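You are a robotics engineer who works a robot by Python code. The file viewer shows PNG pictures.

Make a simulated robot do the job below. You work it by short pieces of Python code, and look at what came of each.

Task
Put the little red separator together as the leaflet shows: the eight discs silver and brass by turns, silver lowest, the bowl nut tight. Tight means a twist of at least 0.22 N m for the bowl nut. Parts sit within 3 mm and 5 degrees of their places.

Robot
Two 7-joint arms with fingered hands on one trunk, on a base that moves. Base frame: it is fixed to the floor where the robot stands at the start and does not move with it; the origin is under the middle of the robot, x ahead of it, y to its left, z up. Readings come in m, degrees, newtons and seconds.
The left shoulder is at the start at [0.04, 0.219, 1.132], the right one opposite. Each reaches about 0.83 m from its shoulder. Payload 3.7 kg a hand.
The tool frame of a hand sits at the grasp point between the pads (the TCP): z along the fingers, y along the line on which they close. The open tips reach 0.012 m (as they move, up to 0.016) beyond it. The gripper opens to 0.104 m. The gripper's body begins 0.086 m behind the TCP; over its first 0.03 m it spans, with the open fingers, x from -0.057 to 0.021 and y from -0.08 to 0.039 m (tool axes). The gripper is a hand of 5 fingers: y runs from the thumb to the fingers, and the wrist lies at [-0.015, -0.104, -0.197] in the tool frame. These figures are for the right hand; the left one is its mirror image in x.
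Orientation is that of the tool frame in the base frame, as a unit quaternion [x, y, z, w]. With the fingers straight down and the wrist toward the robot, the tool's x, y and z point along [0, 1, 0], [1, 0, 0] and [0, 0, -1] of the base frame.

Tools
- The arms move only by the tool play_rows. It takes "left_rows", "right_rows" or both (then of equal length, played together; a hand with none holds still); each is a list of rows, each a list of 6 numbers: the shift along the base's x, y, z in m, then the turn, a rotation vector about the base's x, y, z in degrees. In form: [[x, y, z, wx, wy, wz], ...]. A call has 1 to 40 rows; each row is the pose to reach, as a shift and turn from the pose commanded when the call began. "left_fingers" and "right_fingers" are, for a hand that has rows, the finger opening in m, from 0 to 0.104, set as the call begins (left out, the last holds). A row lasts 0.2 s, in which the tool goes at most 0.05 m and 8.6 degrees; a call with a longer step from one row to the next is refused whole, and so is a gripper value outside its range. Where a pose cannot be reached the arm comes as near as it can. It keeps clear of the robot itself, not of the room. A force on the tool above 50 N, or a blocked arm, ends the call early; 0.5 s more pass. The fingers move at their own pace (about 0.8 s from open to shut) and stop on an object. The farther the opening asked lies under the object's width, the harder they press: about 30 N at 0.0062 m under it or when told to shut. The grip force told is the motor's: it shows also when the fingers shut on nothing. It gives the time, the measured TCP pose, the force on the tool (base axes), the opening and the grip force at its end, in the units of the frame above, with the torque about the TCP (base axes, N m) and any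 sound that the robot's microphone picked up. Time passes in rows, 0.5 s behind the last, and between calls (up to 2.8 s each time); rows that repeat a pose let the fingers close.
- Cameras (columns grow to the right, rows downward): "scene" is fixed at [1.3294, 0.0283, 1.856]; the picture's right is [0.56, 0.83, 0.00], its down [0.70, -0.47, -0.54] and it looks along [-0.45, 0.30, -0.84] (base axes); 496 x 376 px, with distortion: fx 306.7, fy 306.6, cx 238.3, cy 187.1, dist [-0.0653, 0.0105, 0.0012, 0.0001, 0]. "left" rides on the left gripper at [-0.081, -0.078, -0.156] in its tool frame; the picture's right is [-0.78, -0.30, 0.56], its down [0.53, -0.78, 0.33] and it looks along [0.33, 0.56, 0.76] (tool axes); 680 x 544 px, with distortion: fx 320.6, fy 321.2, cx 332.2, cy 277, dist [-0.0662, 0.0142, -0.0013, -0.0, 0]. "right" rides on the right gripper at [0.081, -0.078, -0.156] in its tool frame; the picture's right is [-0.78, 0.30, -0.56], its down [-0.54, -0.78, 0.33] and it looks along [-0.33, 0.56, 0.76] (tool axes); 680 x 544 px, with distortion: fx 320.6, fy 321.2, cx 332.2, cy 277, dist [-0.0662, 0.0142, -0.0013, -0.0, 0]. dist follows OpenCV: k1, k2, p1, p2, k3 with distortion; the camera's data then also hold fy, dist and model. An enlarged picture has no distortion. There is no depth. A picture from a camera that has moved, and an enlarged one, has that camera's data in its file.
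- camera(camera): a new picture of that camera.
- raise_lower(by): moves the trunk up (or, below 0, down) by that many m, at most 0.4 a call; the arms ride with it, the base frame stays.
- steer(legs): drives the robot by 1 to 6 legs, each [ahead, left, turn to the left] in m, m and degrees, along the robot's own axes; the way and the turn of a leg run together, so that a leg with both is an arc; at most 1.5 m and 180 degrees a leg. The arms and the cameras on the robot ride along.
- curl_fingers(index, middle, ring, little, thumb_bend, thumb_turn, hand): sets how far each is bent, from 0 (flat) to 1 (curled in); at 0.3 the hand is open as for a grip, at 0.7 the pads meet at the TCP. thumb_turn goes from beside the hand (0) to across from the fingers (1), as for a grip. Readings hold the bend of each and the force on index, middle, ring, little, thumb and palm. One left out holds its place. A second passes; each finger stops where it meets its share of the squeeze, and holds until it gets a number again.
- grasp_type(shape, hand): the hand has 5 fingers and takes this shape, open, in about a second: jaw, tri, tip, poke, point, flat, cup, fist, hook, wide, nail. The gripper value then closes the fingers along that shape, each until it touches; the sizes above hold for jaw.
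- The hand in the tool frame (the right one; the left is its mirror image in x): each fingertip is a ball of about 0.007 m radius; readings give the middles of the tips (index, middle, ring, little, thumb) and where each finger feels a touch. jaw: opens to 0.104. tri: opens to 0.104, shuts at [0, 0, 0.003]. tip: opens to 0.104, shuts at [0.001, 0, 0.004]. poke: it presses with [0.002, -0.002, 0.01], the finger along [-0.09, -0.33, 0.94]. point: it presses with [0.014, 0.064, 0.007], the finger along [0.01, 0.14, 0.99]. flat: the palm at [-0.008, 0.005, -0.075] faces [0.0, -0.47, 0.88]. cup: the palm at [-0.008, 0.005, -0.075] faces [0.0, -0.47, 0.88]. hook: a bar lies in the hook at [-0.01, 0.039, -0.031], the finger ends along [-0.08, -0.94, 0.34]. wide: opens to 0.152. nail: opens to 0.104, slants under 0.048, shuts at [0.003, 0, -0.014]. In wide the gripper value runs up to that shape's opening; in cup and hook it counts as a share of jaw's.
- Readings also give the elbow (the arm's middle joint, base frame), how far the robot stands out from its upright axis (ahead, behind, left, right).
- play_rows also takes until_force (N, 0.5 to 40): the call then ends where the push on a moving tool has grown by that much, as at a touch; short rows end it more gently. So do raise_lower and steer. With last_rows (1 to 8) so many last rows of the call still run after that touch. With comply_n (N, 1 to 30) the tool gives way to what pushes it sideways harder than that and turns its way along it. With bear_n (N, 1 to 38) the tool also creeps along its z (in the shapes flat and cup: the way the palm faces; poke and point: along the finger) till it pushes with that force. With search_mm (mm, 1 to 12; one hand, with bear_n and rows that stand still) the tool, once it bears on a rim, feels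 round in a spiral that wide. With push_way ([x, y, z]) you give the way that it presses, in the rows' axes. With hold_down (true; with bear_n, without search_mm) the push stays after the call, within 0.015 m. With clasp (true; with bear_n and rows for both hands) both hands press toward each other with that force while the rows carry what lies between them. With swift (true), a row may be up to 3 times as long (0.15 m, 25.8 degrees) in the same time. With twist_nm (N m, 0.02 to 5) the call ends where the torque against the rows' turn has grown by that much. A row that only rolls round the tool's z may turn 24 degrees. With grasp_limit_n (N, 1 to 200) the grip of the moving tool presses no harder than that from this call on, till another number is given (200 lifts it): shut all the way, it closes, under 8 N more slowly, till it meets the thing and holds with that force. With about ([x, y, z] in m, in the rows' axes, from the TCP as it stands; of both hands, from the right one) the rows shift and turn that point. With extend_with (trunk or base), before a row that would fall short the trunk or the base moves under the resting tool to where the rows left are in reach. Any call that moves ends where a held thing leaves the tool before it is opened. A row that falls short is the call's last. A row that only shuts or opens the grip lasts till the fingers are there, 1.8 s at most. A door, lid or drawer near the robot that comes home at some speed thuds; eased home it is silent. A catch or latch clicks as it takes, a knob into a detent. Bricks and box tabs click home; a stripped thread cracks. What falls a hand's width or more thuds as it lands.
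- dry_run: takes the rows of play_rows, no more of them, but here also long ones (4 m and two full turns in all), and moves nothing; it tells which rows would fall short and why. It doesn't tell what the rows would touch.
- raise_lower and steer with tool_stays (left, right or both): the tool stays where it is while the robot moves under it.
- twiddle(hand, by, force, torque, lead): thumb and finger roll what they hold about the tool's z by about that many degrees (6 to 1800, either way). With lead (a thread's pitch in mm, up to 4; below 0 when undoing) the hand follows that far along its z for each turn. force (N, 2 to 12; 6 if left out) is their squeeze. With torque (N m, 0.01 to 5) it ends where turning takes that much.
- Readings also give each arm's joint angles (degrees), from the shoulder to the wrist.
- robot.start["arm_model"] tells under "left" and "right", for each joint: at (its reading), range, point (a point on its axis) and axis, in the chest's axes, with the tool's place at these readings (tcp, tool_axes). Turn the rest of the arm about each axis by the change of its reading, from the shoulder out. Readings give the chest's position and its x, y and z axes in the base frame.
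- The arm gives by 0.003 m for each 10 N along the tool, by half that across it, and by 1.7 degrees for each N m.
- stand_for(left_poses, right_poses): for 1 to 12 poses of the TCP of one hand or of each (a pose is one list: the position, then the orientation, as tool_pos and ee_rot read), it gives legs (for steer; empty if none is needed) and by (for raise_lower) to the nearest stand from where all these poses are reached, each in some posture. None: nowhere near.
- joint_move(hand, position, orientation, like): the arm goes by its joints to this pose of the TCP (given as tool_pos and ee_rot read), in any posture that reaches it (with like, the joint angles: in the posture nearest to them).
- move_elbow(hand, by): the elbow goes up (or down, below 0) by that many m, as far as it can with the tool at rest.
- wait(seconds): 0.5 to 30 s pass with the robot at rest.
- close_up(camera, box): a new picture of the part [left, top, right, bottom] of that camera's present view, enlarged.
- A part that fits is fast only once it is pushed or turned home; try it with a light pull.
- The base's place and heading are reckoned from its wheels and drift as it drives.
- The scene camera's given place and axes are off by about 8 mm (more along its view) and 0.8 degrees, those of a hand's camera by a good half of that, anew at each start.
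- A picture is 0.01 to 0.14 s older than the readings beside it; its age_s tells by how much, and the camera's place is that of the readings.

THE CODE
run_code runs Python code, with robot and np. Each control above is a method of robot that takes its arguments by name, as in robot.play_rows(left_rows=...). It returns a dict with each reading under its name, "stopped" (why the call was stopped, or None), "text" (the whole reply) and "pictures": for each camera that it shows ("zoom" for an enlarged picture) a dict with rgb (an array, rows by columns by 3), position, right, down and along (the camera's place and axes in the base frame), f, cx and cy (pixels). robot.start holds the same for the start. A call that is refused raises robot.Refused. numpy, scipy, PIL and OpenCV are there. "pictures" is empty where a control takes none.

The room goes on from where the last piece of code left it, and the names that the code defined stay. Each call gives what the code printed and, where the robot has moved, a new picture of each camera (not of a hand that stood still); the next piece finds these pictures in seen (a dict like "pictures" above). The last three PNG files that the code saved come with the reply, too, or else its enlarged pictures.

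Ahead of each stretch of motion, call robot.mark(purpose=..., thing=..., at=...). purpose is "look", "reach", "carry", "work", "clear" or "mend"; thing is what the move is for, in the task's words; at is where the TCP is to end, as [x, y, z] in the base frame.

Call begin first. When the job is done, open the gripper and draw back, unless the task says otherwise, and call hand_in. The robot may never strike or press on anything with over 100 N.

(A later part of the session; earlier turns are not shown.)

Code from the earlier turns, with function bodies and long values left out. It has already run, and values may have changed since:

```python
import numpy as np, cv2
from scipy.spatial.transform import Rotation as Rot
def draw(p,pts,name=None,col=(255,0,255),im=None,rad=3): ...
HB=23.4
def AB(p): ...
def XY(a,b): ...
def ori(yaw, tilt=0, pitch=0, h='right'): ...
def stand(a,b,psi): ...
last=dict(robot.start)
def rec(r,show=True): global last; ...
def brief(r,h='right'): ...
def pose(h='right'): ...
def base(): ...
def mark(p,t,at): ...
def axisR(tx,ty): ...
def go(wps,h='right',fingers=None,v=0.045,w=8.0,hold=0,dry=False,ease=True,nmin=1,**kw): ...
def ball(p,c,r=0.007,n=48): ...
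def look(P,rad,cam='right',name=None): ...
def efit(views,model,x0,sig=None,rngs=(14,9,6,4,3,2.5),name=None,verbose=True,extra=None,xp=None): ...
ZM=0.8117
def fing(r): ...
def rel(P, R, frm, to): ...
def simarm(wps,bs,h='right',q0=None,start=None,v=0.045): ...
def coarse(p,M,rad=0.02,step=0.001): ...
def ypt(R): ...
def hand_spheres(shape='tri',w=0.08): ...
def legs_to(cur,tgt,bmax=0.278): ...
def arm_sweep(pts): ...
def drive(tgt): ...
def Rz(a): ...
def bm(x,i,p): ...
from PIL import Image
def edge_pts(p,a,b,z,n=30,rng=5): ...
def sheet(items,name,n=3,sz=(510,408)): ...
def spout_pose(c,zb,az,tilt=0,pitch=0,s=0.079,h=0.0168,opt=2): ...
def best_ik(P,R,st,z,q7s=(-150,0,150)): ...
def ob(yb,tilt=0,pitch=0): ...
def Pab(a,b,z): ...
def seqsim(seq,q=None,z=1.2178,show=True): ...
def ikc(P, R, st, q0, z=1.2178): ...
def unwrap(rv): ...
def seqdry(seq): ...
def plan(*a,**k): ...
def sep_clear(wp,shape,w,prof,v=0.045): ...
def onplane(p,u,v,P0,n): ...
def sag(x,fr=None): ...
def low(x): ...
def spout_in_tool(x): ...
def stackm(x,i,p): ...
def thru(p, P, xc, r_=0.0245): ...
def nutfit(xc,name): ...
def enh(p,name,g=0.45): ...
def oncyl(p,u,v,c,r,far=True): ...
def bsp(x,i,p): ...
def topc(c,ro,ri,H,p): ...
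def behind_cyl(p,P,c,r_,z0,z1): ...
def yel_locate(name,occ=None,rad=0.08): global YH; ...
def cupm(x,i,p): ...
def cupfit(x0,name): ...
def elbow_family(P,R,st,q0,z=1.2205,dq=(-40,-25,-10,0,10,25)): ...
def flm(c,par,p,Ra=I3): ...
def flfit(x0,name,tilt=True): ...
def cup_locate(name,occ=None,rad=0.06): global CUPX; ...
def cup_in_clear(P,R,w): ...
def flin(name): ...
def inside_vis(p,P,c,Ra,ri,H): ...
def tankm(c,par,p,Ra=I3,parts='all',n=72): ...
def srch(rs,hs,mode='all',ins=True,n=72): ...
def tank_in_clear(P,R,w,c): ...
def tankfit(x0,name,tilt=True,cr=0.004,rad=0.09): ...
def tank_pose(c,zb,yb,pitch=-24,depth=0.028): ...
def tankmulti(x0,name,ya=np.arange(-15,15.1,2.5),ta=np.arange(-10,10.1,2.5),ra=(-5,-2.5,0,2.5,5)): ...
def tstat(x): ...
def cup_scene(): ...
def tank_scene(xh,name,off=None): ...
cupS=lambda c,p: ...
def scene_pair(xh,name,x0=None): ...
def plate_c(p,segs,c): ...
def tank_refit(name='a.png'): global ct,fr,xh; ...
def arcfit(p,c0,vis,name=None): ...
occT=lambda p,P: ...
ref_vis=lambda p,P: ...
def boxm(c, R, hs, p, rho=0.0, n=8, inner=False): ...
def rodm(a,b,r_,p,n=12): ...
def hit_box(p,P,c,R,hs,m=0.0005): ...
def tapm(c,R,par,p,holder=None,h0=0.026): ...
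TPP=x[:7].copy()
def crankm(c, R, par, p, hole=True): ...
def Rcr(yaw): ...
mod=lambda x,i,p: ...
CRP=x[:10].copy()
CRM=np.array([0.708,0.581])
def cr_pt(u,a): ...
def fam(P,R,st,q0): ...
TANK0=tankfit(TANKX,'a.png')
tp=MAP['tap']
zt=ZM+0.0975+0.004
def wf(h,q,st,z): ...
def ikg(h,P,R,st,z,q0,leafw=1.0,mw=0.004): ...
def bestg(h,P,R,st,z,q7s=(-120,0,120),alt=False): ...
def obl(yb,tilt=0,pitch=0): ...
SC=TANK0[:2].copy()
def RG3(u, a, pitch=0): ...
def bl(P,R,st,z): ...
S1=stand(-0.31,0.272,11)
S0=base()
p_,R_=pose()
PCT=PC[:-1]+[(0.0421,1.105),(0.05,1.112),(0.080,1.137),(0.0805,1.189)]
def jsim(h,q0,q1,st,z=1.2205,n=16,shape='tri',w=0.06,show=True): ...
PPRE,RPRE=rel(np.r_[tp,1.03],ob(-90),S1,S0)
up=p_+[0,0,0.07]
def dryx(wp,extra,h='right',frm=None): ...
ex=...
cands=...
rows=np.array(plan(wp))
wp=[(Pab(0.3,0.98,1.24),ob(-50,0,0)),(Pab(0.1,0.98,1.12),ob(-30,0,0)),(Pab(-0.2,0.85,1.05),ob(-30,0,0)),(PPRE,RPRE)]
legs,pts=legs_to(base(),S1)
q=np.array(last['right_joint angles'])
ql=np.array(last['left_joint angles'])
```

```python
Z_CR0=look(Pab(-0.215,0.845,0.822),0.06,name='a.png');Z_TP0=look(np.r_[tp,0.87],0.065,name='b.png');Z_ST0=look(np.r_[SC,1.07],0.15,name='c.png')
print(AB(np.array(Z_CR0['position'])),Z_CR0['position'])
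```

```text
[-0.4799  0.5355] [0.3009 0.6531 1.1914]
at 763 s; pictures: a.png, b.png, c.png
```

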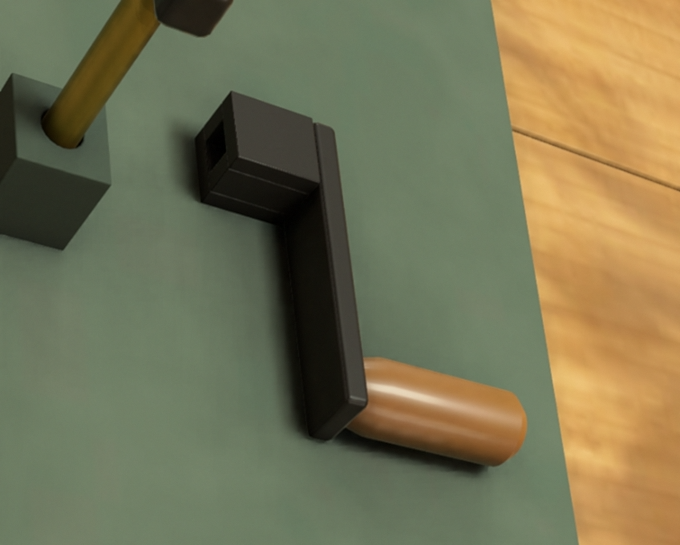

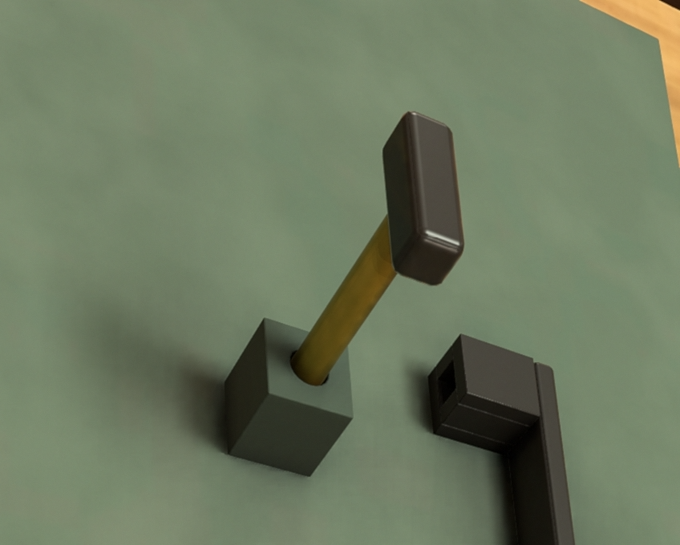

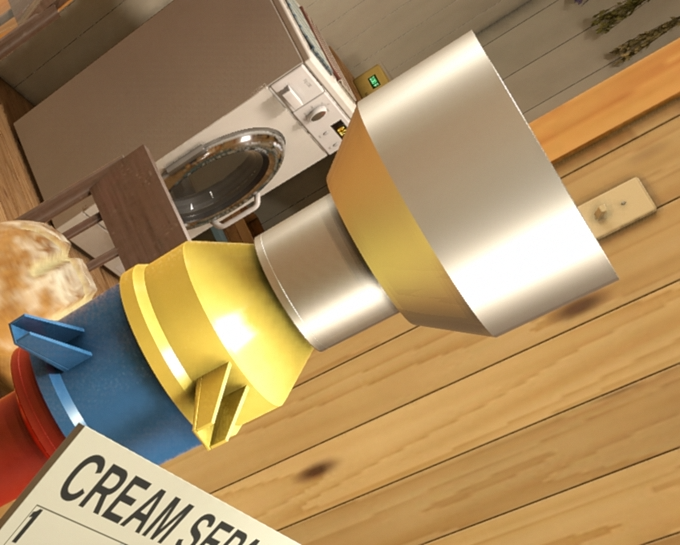

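```python
r=drive(S1)
Z_TP1=look(np.r_[tp,0.87],0.065,name='b.png');Z_CR1=look(Pab(-0.215,0.845,0.822),0.06,name='a.png')
```

```text
legs [[0.309, 0.355, -60.5]] arm-leaflet 0.253
t 766.9 stop: None | pos [0.6544 0.6332 1.0287] F [-0.3  0.1 -0.8] w 0.0439 gf 0.1
   q [ 100.8   -0.3 -114.7   48.   -86.8  109.9  -37. ] elbow AB [-0.191  0.658] 1.2733 base [0.1275, 0.3864, 36.6] chest z 1.2213
at 767 s; pictures: scene, right, left, b.png, a.png
```

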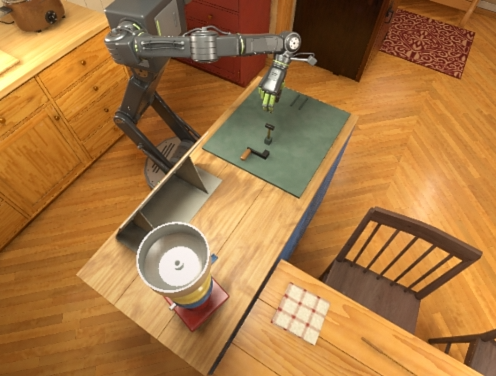

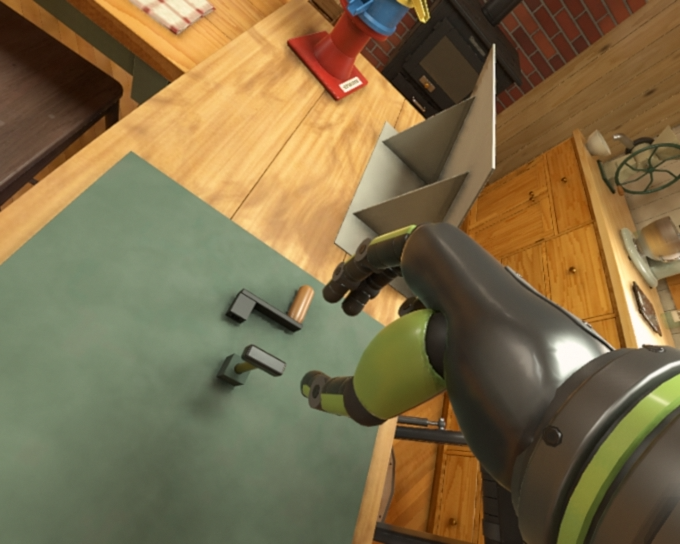

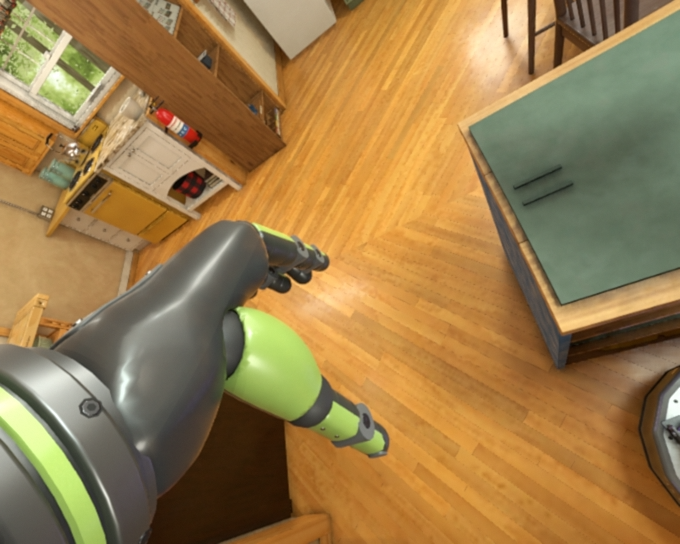

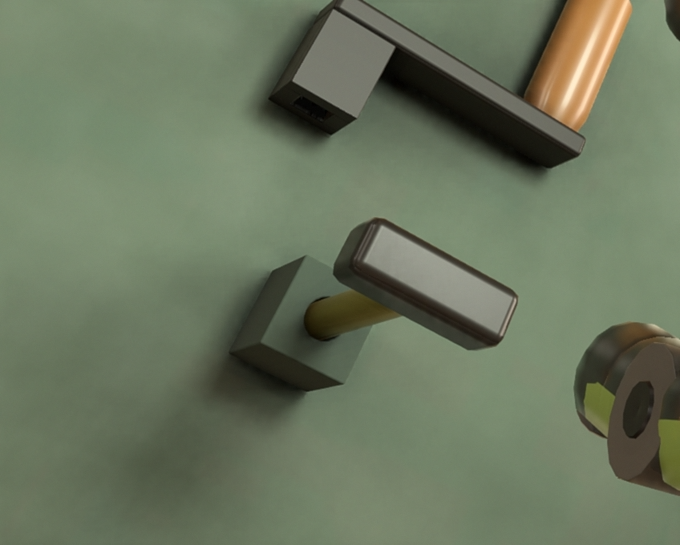

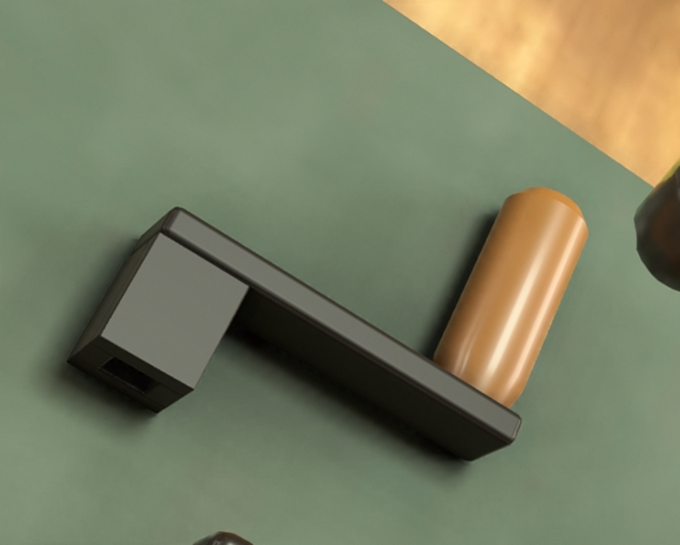

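```python
print(AB(base()),base()[2]-HB)
def tapR(x): return axisR(x[4],x[5])@Rz(x[3])
def mt(x,i,p): return tapm(np.r_[x[:2],x[2]],tapR(x),TPP,p,holder=(np.r_[x[6:8],x[2]],Rz(x[8])))
x0=np.r_[tp,ZM,np.radians(23.5),0,0,tp,np.radians(23.5)]
d=coarse(Z_TP1,mt(x0,0,Z_TP1),0.02,0.001);x0[:2]+=d;x0[6:8]+=d;print(d)
XT,st=efit([Z_TP1],mt,x0,sig=[1,1,.002,1,.02,.02,1,1,1],name='b.png')
print('yaw',np.degrees(XT[3])-HB,'tilt',np.degrees(XT[4:6]),'T centre',XT[:3]+tapR(XT)@[0,0,TPP[3]])
def mc(x,i,p): return crankm(x[:3],Rcr(x[3]),CRP,p)
x0=np.r_[CRM,ZM+0.0108,np.radians(HB-90)];d=coarse(Z_CR1,mc(x0,0,Z_CR1),0.02,0.001);x0[:2]+=d;print(d)
XC,st=efit([Z_CR1],mc,x0,sig=[1,1,.002,1],name='a.png');print(AB(XC),np.degrees(XC[3])-HB)
```

```text
[-0.304   0.2705] 13.200000000000003
[-0.01   0.006]
fit [ 0.652   0.6285  0.8105  0.4324  0.0115 -0.0047  0.6516  0.6273  0.4314] [(121, 127, 0.39)]
yaw 1.3750414079354165 tilt [ 0.6565 -0.2674] T centre [0.6515 0.6274 0.908 ]
[-0.009  0.008]
fit [ 0.6991  0.5887  0.822  -1.1377] [(115, 141, 0.47)]
[-0.2626  0.8754] -88.58610372021425
at 767 s; pictures: b.png, a.png
```

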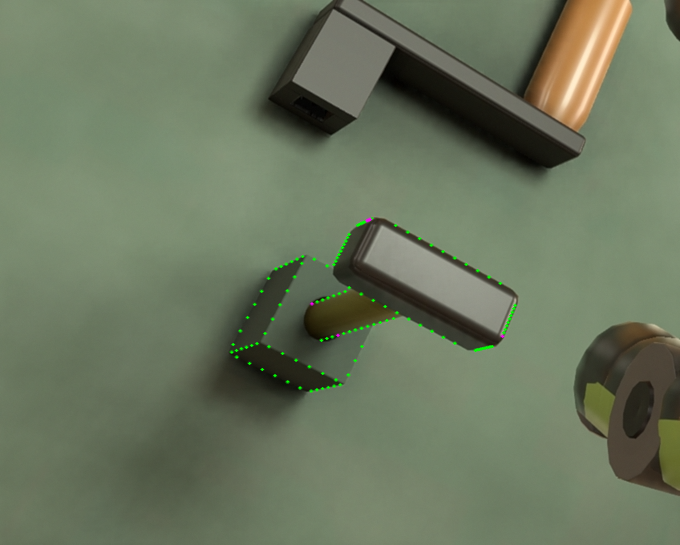

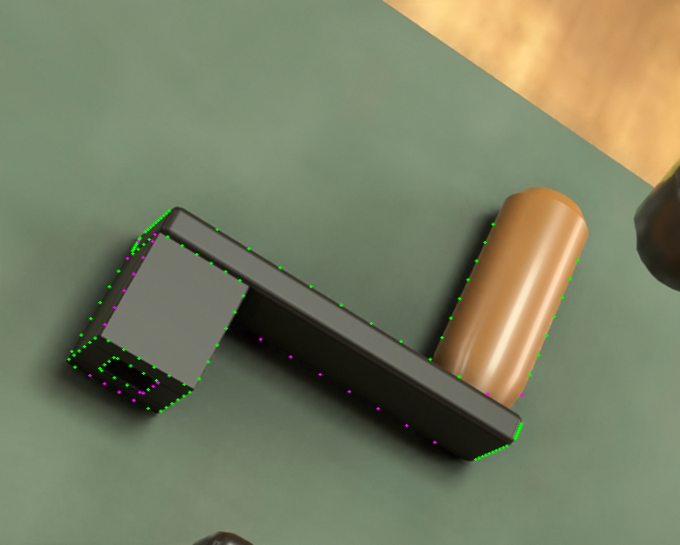

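```python
TC=XT[:3]+tapR(XT)@[0,0,TPP[3]];Rt=ori(np.degrees(XT[3])-90);G=TC+[0,0,0.003]
wp=[(G+[0,0,0.05],Rt),(G,Rt)]
if go(wp,dry=True):
    mark('reach','tap',G);r=go(wp,fingers=0.032,v=0.03);fing(r)
    Z_TP2=look(TC-[0,0,0.03],0.065,name='a.png')
    x0=XT.copy();d=coarse(Z_TP2,mt(x0,0,Z_TP2),0.004,0.0005);x0[:2]+=d;x0[6:8]+=d
    XT2,st=efit([Z_TP2],mt,x0,sig=[1,1,.002,1,.02,.02,1,1,1],rngs=(8,5,3,2.5),name='b.png')
    TC2=XT2[:3]+tapR(XT2)@[0,0,TPP[3]];p_,R_=pose();print('T in hand',R_.T@(TC2-p_),'yaw',np.degrees(XT2[3])-HB,ypt(R_),np.degrees(XT2[4:6]))
```

```text
4 rows: every row is in reach
t 768.5 stop: None | pos [0.6531 0.6262 0.9123] F [-0.8  0.4  0.1] w 0.0306 gf 0.0
   q [  88.8   -1.5 -118.1   45.3  -90.9  100.4  -32.8] elbow AB [-0.195  0.659] 1.2056 base [0.1275, 0.3864, 36.6] chest z 1.2213
[0.1, 0.1, 0.1, 0.0, 0.1, 0.0] [0.0094, 0.0223, 0.0048] [-0.0078, 0.0227, 0.0033] [-0.0005, -0.024, 0.0031] None
fit [ 0.6521  0.6278  0.8119  0.4305  0.0072 -0.0032  0.6519  0.6273  0.4329] [(119, 132, 0.33)]
T in hand [-0.0008 -0.0014  0.0029] yaw 1.2681941332971682 [-88.9   0.2  -0.1] [ 0.4099 -0.1807]
at 769 s; pictures: scene, right, a.png, b.png
```

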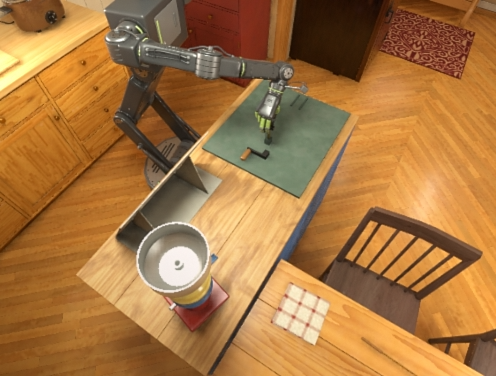

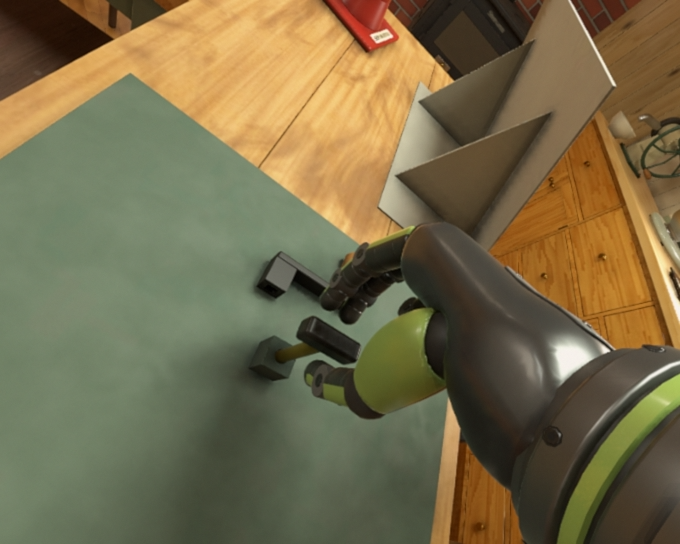

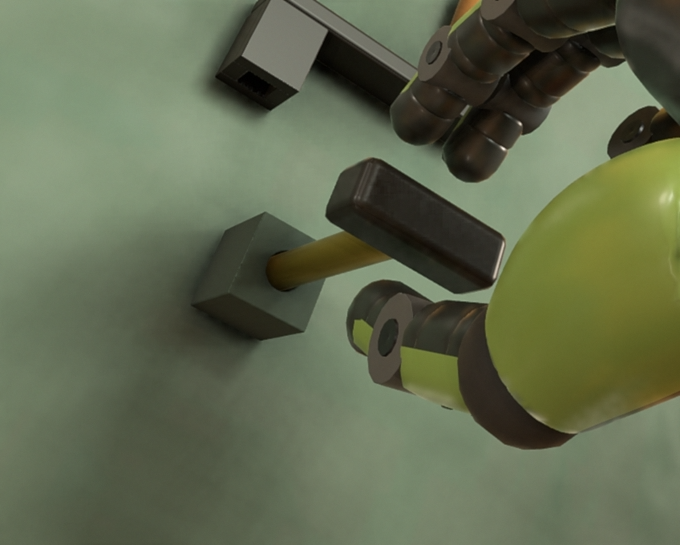

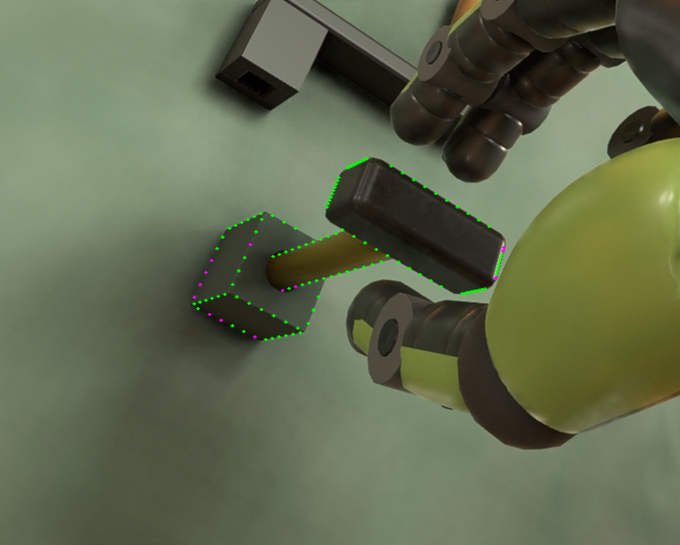

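```python
p_,R_=pose();mark('reach','tap',p_)
r=go([(p_+R_@[-0.0005,-0.001,0],R_)],fingers=0.0,grasp_limit_n=8,hold=7);fing(r)
def tapfit(x,name,holder=False,cr=0.003,rad=0.065):
    # x: T centre, yaw, tilts
    z_=look(x[:3]+tapR(x)@[0,0,-0.035],rad)
    m_=lambda x,i,p:tapm(x[:3]-tapR(x)@[0,0,TPP[3]],tapR(x),TPP,p,h0=(0.032 if holder else 0.02))
    x=np.array(x,float)
    if cr: x[:2]+=coarse(z_,m_(x,0,z_),cr,cr/6)
    x,st=efit([z_],m_,x,sig=[1,1,.005,1,.1,.1],rngs=(8,5,3,2.5),name=name,verbose=False);p_,R_=pose();ax=R_.T@tapR(x)[:,2]
    print('T',x[:3],'yaw',round(np.degrees(x[3])-HB,1),'tilt',np.degrees(x[4:6]).round(1),st,'in hand',(R_.T@(x[:3]-p_)).round(4),np.degrees([np.arctan2(ax[0],-ax[2]),np.arctan2(ax[1],-ax[2])]).round(1));return x,z_
XH,_=tapfit(np.r_[TC2,XT2[3:6]],'a.png',True)
```

```text
t 770.6 stop: None | pos [0.6525 0.6273 0.9113] F [ 0.7 -0.2 -0.7] w 0.0105 gf 8.0
   q [  87.5   -1.1 -115.    45.2  -93.9  101.7  -32.6] elbow AB [-0.195  0.66 ] 1.203 base [0.1275, 0.3864, 36.6] chest z 1.2229
[3.2, 4.8, 0.0, 0.0, 7.9, 0.0] [0.0071, 0.0127, 0.0042] [-0.0086, 0.0096, 0.0041] [0.0011, -0.0127, 0.0026] [[0.009, 0.0077, 0.0029], [-0.0074, 0.0053, 0.004], None, None, [0.0003, -0.0076, 0.0028]]
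T [0.6525 0.6241 0.9059] yaw -5.4 tilt [ 1.9 -0.1] [(62, 85, 0.45)] in hand [-0.0013  0.0029  0.0054] [-0.6  1.7]
at 771 s; pictures: scene, right, a.png
```

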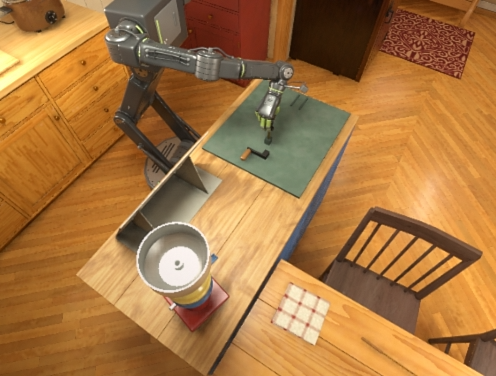

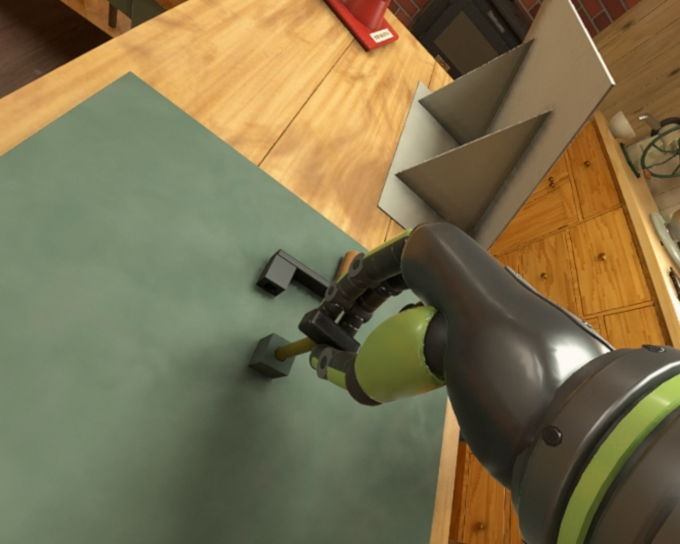

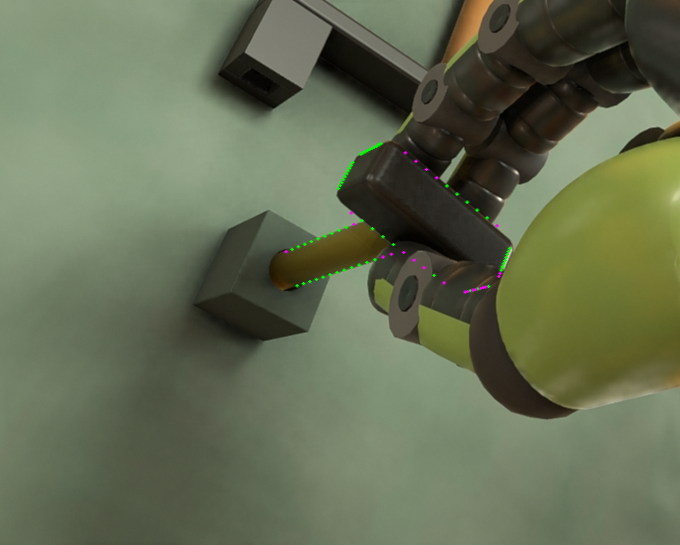

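```python
p_,R_=pose();mark('carry','tap',p_+[0,0,0.05])
r=go([(p_+[0,0,0.05],R_)],v=0.015);fing(r)
x=XH.copy();x[:3]+=pose()[0]-p_
XH,ZH=tapfit(x,'a.png',rad=0.075);Image.fromarray(ZH['rgb']).save('b.png')
```

```text
t 772.0 stop: None | pos [0.6517 0.6278 0.9614] F [-0.2 -0.7  0. ] w 0.0089 gf 7.5
   q [  92.9    0.7 -113.1   49.4  -92.1  105.9  -32.6] elbow AB [-0.183  0.664] 1.2343 base [0.1275, 0.3864, 36.6] chest z 1.2229
[3.1, 5.1, 0.0, 0.1, 8.2, 0.0] [0.0091, 0.0114, 0.0043] [-0.0078, 0.0102, 0.0041] [0.0, -0.0141, 0.0028] [[0.0089, 0.007, 0.0037], [-0.007, 0.0053, 0.0037], None, None, [0.0005, -0.008, 0.0024]]
T [0.6521 0.6254 0.9566] yaw -5.0 tilt [ 4.  -0.4] [(75, 86, 0.43)] in hand [-0.0006  0.0023  0.0048] [-1.8  3.4]
at 772 s; pictures: scene, right, a.png, b.png
```

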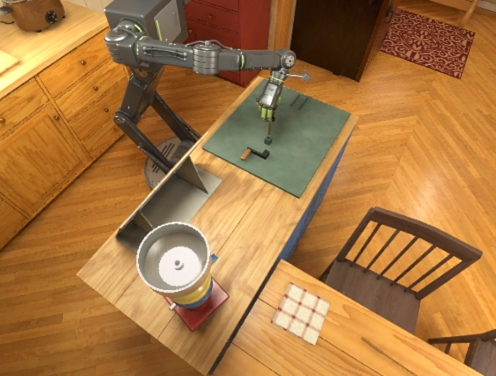

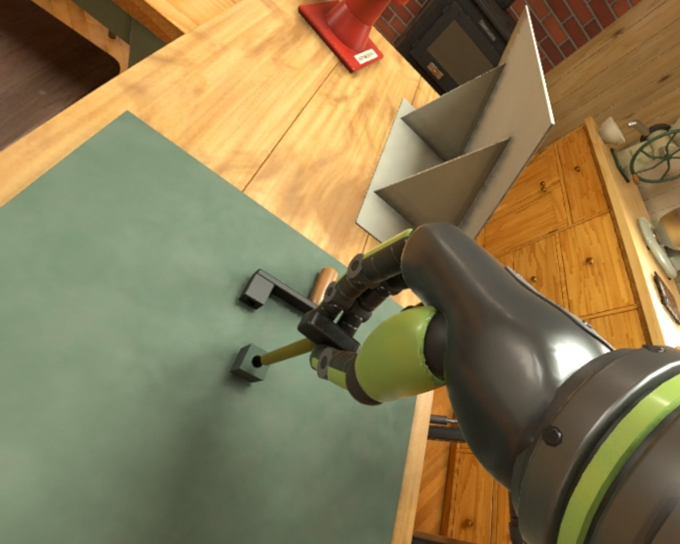

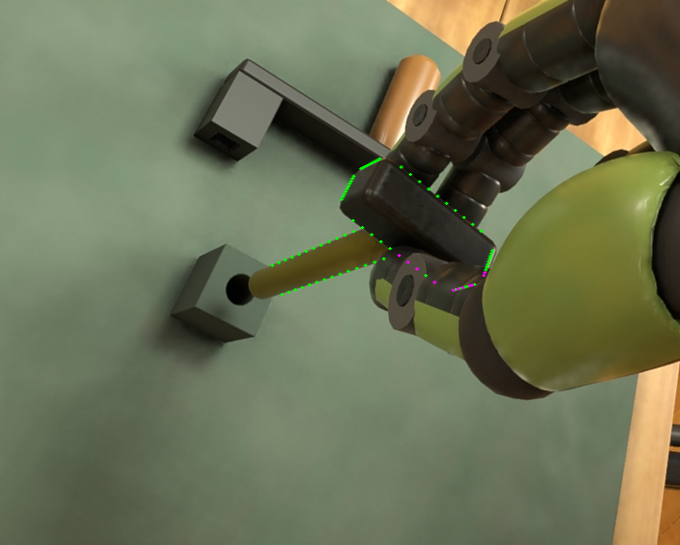

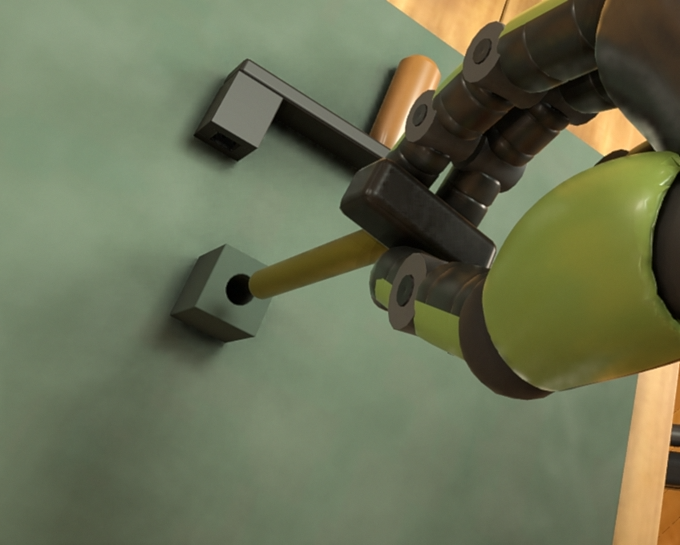

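```python
S1=base().copy()
XC2,st=efit([look(XC[:3]+Rcr(XC[3])@[0.03,0.03,0],0.06)],mc,XC,sig=[1,1,.002,1],rngs=(8,5,3,2.5),name='a.png')
RC=Rcr(XC2[3]);CU,CA=RC[:,0],RC[:,1]
UH=(CRP[1]+CRP[1]+CRP[2]+CRP[8])/2;WH=CRP[2]+CRP[8];print(UH,WH)
AXM=XC2[:3]+CU*UH+CA*CRP[5];AXM[2]=ZM+0.011
YL=np.degrees(XC2[3])-HB;RL=obl(YL,-20);GL=AXM+[0,0,0.0015]-RL@[0,0,0.0033];print(AB(GL),GL[2],YL)
pl,Rl=pose('left');print(AB(pl),pl[2],ypt(Rl))
wl=[(Pab(-0.5,0.68,1.1),obl(-45,-12)),(GL+RL@[0,0,-0.06],RL)]
go(wl+[(GL,RL)],'left',dry=True)
S2=stand(0.33,0.272,22)
PR,RR=rel(np.r_[SC,1.315],ob(-14.2+4),S2,S1);print(AB(PR),ypt(RR))
p_,R_=pose();wr=[(p_+[0,0,0.08],R_),(Pab(-0.22,0.9,1.2),ob(-50)),(PR,RR)]
go(wr,dry=True);simarm(wr,S1);simarm(wl+[(GL,RL)],S1,'left')
```

```text
fit [ 0.6997  0.5887  0.8215 -1.141 ] [(92, 141, 0.46)]
0.05551324933367857 0.05984125774802304
[-0.2054  0.8068] 0.8273009856485934 -88.77407144391591
[-0.8469  0.5103] 1.2852 [13.  -0.2 -0.1]
23 rows: left hand would fall short: row 23 (row 23: the arm would meet the other arm; short by 0.006 m and 0.0 degrees; the last pose is in reach with the trunk moved by -0.35 m; with extend_with the robot looks for a place from which the rows are in reach)
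left fingertips at the last pose, as now bent (base frame): [[0.679, 0.452, 0.825], [0.694, 0.458, 0.83], [0.708, 0.463, 0.839], [0.713, 0.469, 0.862], [0.635, 0.561, 0.828]]
[-0.1499  0.949 ] [-19.   0.  -0.]
12 rows: every row is in reach
arm axis to leaflet 0.231 at 0 / 12 ik err 0.0 q end [ 126.   27. -104.   49.  -97.   90. -131.] elbow [-0.03  0.62] 1.39
arm axis to leaflet 0.171 at 19 / 23 ik err 0.0 q end [ 56. -13. -71.  47.  68. -47. -61.] elbow [-0.5   0.53] 1.06
at 772 s; pictures: scene, a.png
```

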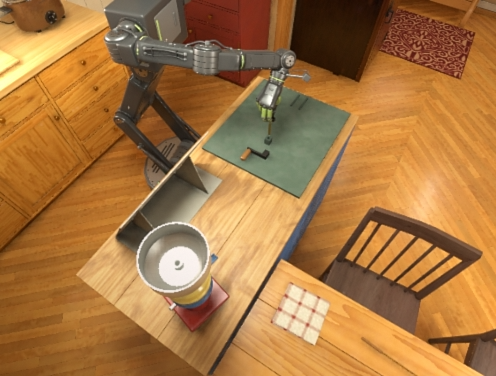

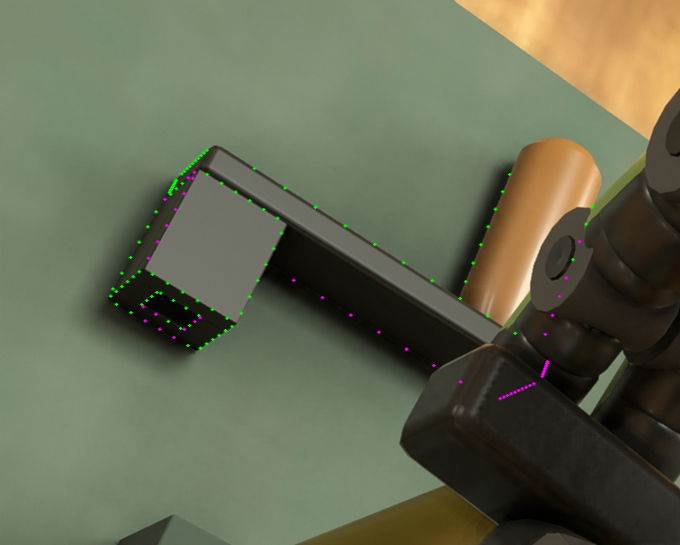

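```python
def rows2(wl,wr,vl=0.045,vr=0.045,hold=0,dl=0,dr=0,sync=False):
    a=plan(wl,'left',vl);b=plan(wr,'right',vr)
    if sync:
        n=max(len(a),len(b));a=plan(wl,'left',vl,nmin=n);b=plan(wr,'right',vr,nmin=n)
    a=[[0.]*6]*dl+a;b=[[0.]*6]*dr+b;n=max(len(a),len(b))+hold
    return a+[a[-1]]*(n-len(a)),b+[b[-1]]*(n-len(b))
def rowposes(rows,h):
    p0,R0_=pose(h);return [(p0+np.array(r_[:3]),Rot.from_rotvec(r_[3:],degrees=True).as_matrix()@R0_) for r_ in rows]
def body(h,P,R,shape,w,extra=None):
    S=hand_spheres(shape,w).copy()
    if h=='left': S[:,0]*=-1
    if extra is not None: S=np.vstack([S,extra])
    return S[:,:3]@R.T+P,S[:,3]
TAPS=np.array([[0,0,z,0.006] for z in np.linspace(0,0.1,8)])
def hh(a,b,shl='tip',wl_=0.08,shr='tri',wr_=0.014,exr=TAPS,exl=None):
    o=[]
    for (Pl,Rl),(Pr,Rr) in zip(rowposes(a,'left'),rowposes(b,'right')):
        A,ra=body('left',Pl,Rl,shl,wl_,exl);B,rb=body('right',Pr,Rr,shr,wr_,exr)
        o.append(round(float((np.linalg.norm(A[:,None]-B[None],axis=2)-ra[:,None]-rb[None]).min()),3))
    return o
def go2(a,b,dry=False,**kw):
    if dry:
        t=robot.dry_run(left_rows=a,right_rows=b)['text'];print(len(a),'rows:',t);return 'fall short' not in t
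    r=robot.play_rows(left_rows=a,right_rows=b,**kw);rec(r,False);brief(r,'left');brief(r,'right')
    for k in r:
        if 'sound' in k or 'hear' in k: print(k,r[k])
    return r
def fingL(r): print(r['left_finger forces'],r['left_fingertips'][0],r['left_fingertips'][4],r.get('left_touch'))
a,b=rows2(wl+[(GL,RL)],wr);go2(a,b,True);print(hh(a,b))
```

```text
23 rows: every row is in reach
left fingertips at the last pose, as now bent (base frame): [[0.679, 0.452, 0.825], [0.694, 0.458, 0.83], [0.708, 0.463, 0.839], [0.713, 0.469, 0.862], [0.635, 0.561, 0.828]]
right fingertips at the last pose, as now bent (base frame): [[0.822, 0.524, 1.311], [0.822, 0.507, 1.311], [0.809, 0.489, 1.381], [0.808, 0.477, 1.385], [0.797, 0.513, 1.312]]
[0.461, 0.424, 0.371, 0.337, 0.325, 0.328, 0.336, 0.347, 0.356, 0.368, 0.373, 0.362, 0.335, 0.307, 0.276, 0.252, 0.238, 0.234, 0.239, 0.251, 0.257, 0.267, 0.273]
at 772 s; pictures: scene
```

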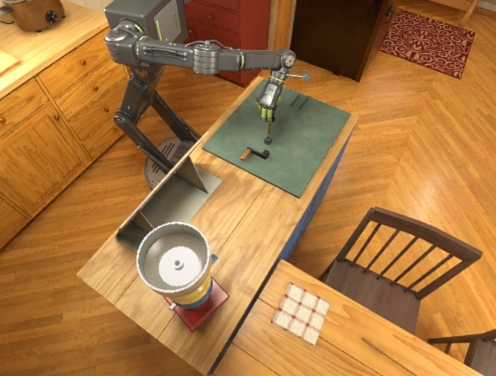

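```python
mark('reach','crank',GL)
r=robot.grasp_type(shape='tip',hand='left');rec(r,False);print(r['left_fingertips'])
a,b=rows2(wl,wr);r=go2(a,b,left_fingers=0.084);fingL(r);fing(r)
ZL1=look(XC2[:3]+RC@[0.04,0.035,0],0.075,cam='left',name='b.png')
x0=XC2.copy();d=coarse(ZL1,mc(x0,0,ZL1),0.01,0.001);x0[:2]+=d
XC3,st=efit([ZL1],mc,x0,sig=[1,1,.002,1],name='a.png');print(XC3[:3]-XC2[:3],np.degrees(XC3[3]-XC2[3]))
```

```text
[[-0.0006, 0.0576, 0.0032], [0.009, -0.0028, -0.0451], [0.0247, -0.0067, -0.053], [0.0367, -0.0088, -0.0574], [0.0006, -0.0585, 0.002]]
t 777.9 stop: None | pos [0.6406 0.4981 0.8847] F [ 0.3 -0.5  0.6] w 0.0818 gf 0.0
   q [ 64.1  -5.8 -79.9  65.5  68.5 -49.2 -42.2] elbow AB [-0.54  0.55] 1.0862 base [0.1275, 0.3864, 36.6] chest z 1.22
t 777.9 stop: None | pos [0.812  0.5145 1.3142] F [-0.2 -0.3  0.2] w 0.0088 gf 8.3
   q [ 128.4   26.7 -108.3   49.7  -93.2   88.7 -131.3] elbow AB [-0.031  0.611] 1.3974 base [0.1275, 0.3864, 36.6] chest z 1.22
[0.0, 0.0, 0.0, 0.0, 0.1, 0.0] [0.0003, 0.0486, 0.0038] [-0.0004, -0.0499, 0.0023] None
[2.5, 5.2, 0.1, 0.1, 7.7, 0.0] [0.0091, 0.0114, 0.0043] [-0.008, 0.0088, 0.0045] [0.0, -0.0141, 0.0028] [[0.0091, 0.0066, 0.0035], [-0.0079, 0.0038, 0.0042], None, None, [-0.002, -0.0089, 0.0031]]
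fit [ 0.7031  0.5914  0.8202 -1.1373] [(67, 112, 0.49)]
[ 0.0034  0.0026 -0.0013] 0.2137005214964667
at 778 s; pictures: scene, right, left, b.png, a.png
```

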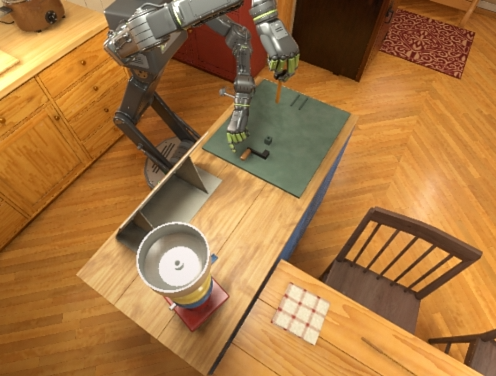

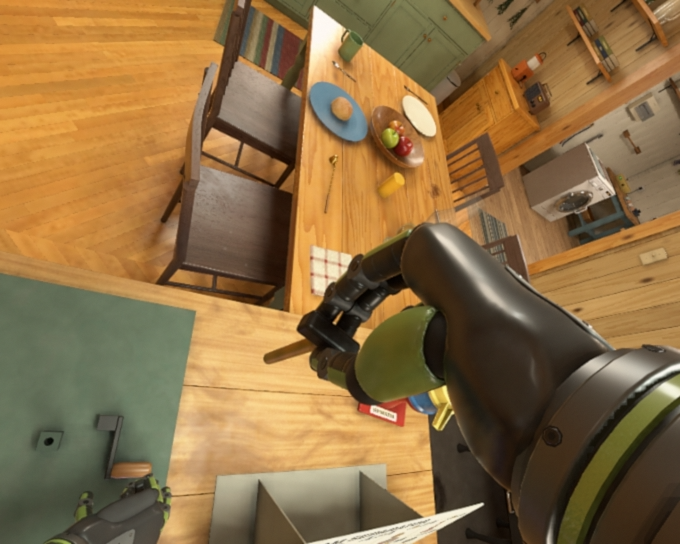

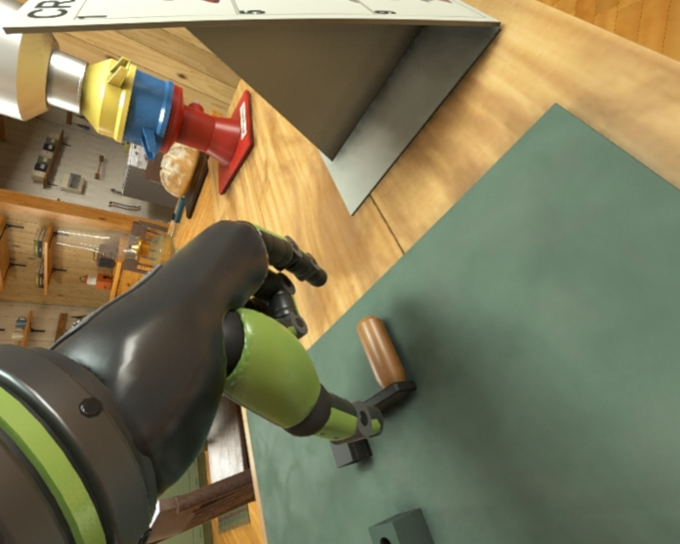

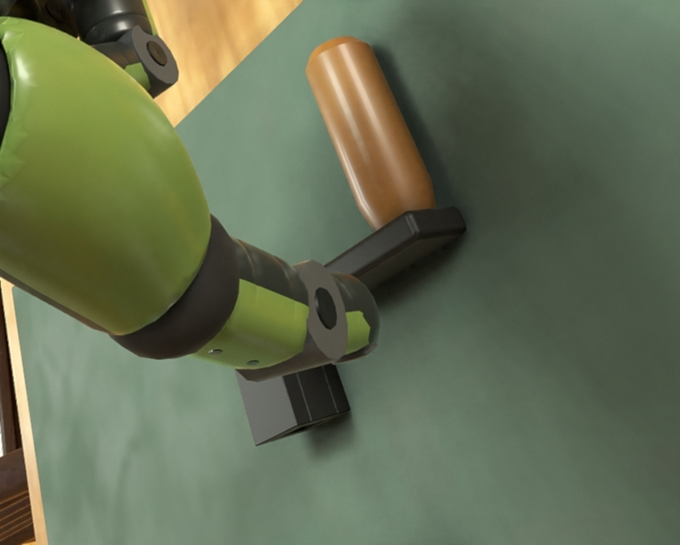

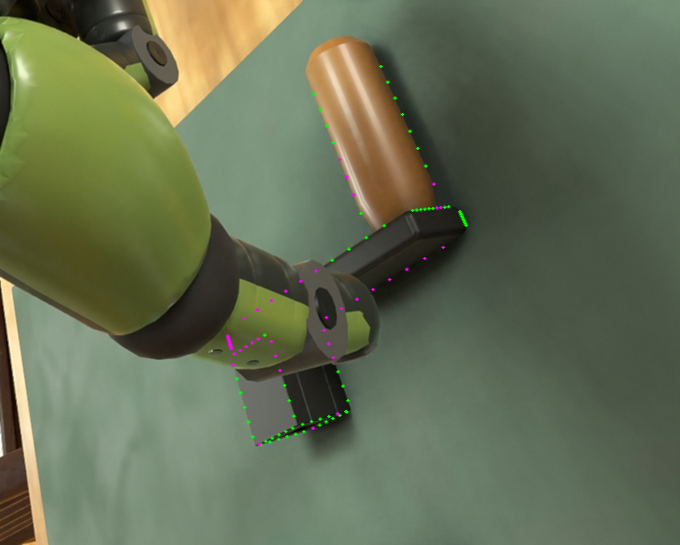

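```python
def tips(h):
    p,R=pose(h);return np.array(last[h+'_fingertips'])@R.T+p
TL=tips('left')
zl=look(pose('left')[0],0.065,cam='left');im=None
for i in (0,4): im=draw(zl,ball(zl,TL[i],0.007,24)[0],im=im,rad=1)
Image.fromarray(im).save('a.png')
zr=look(AXM+[0,0,0.02],0.075);im=None
for i in (0,4): im=draw(zr,ball(zr,TL[i],0.007,24)[0],im=im,rad=1)
P,T,m=mc(XC2,0,zr);im=draw(zr,P[m],im=im,rad=1,col=(0,255,0));Image.fromarray(im).save('b.png')
zh=look(AXM,0.04,cam='left',name='c.png')
```

```text
at 778 s; pictures: a.png, b.png, c.png
```

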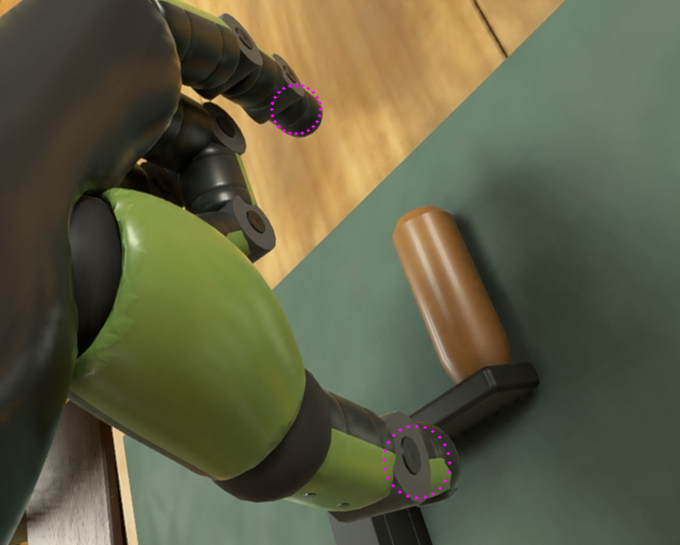

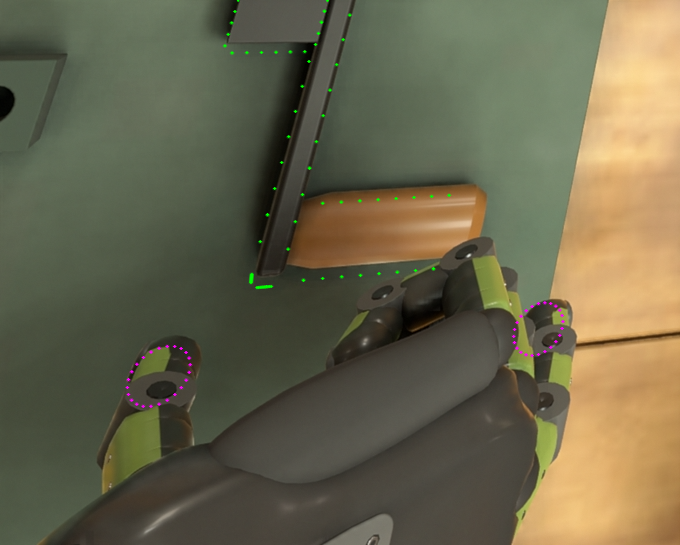

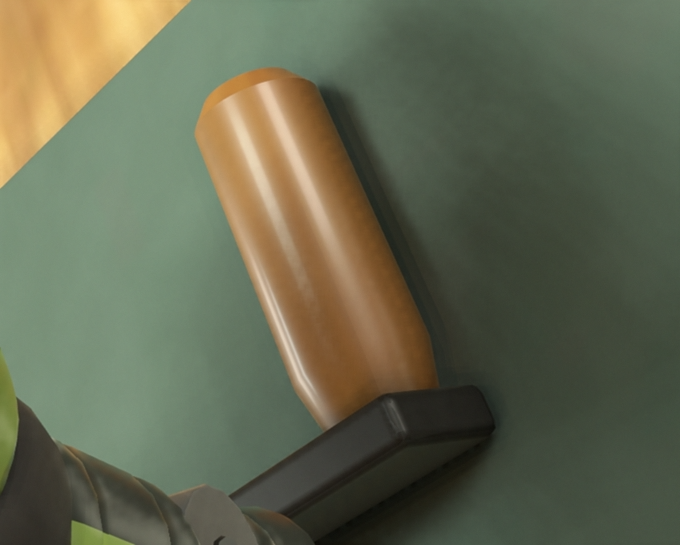

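```python
AXM2=AXM+np.r_[XY(-0.001,0.0027),0];GL=AXM2+[0,0,0.002]-RL@[0,0,0.0033]
mark('reach','crank',GL);r=go([(GL,RL)],'left',v=0.025);fingL(r)
def crankfit(x,name,cam='left',sig=[1,1,.002,1],cr=0.003,model=None):
    z_=look(x[:3]+Rcr(x[3])@[0.045,0.045,0],0.06,cam=cam);x=x.copy()
    if cr: x[:2]+=coarse(z_,mc(x,0,z_),cr,cr/6)
    x,st=efit([z_],mc,x,sig=sig,rngs=(8,5,3,2.5),name=name);return x,z_
XC4,z_=crankfit(XC3,'a.png');R4=Rcr(XC4[3]);pl,Rl=pose('left')
for u in (CRP[1],CRP[1]+WH): print(Rl.T@(XC4[:3]+R4@[u,CRP[5],0]-pl))
TL=tips('left');zl=look(pl,0.055,cam='left');im=None
for i in (0,4): im=draw(zl,ball(zl,TL[i],0.007,24)[0],im=im,rad=1)
Image.fromarray(im).save('b.png')
```

```text
t 779.1 stop: None | pos [0.6604 0.5113 0.8266] F [-1.5  0.4 -0.5] w 0.0818 gf 0.0
   q [ 61.4 -10.8 -82.7  48.8  77.4 -41.9 -56.9] elbow AB [-0.512  0.542] 1.0767 base [0.1275, 0.3864, 36.6] chest z 1.2216
[0.0, 0.0, 0.1, 0.0, 0.0, 0.1] [0.0003, 0.0486, 0.0038] [-0.0004, -0.0499, 0.0023] None
fit [ 0.7025  0.5902  0.8215 -1.1399] [(79, 112, 0.57)]
[ 0.0001 -0.0285  0.0055]
[0.0001 0.0313 0.0054]
at 779 s; pictures: scene, left, a.png, b.png
```

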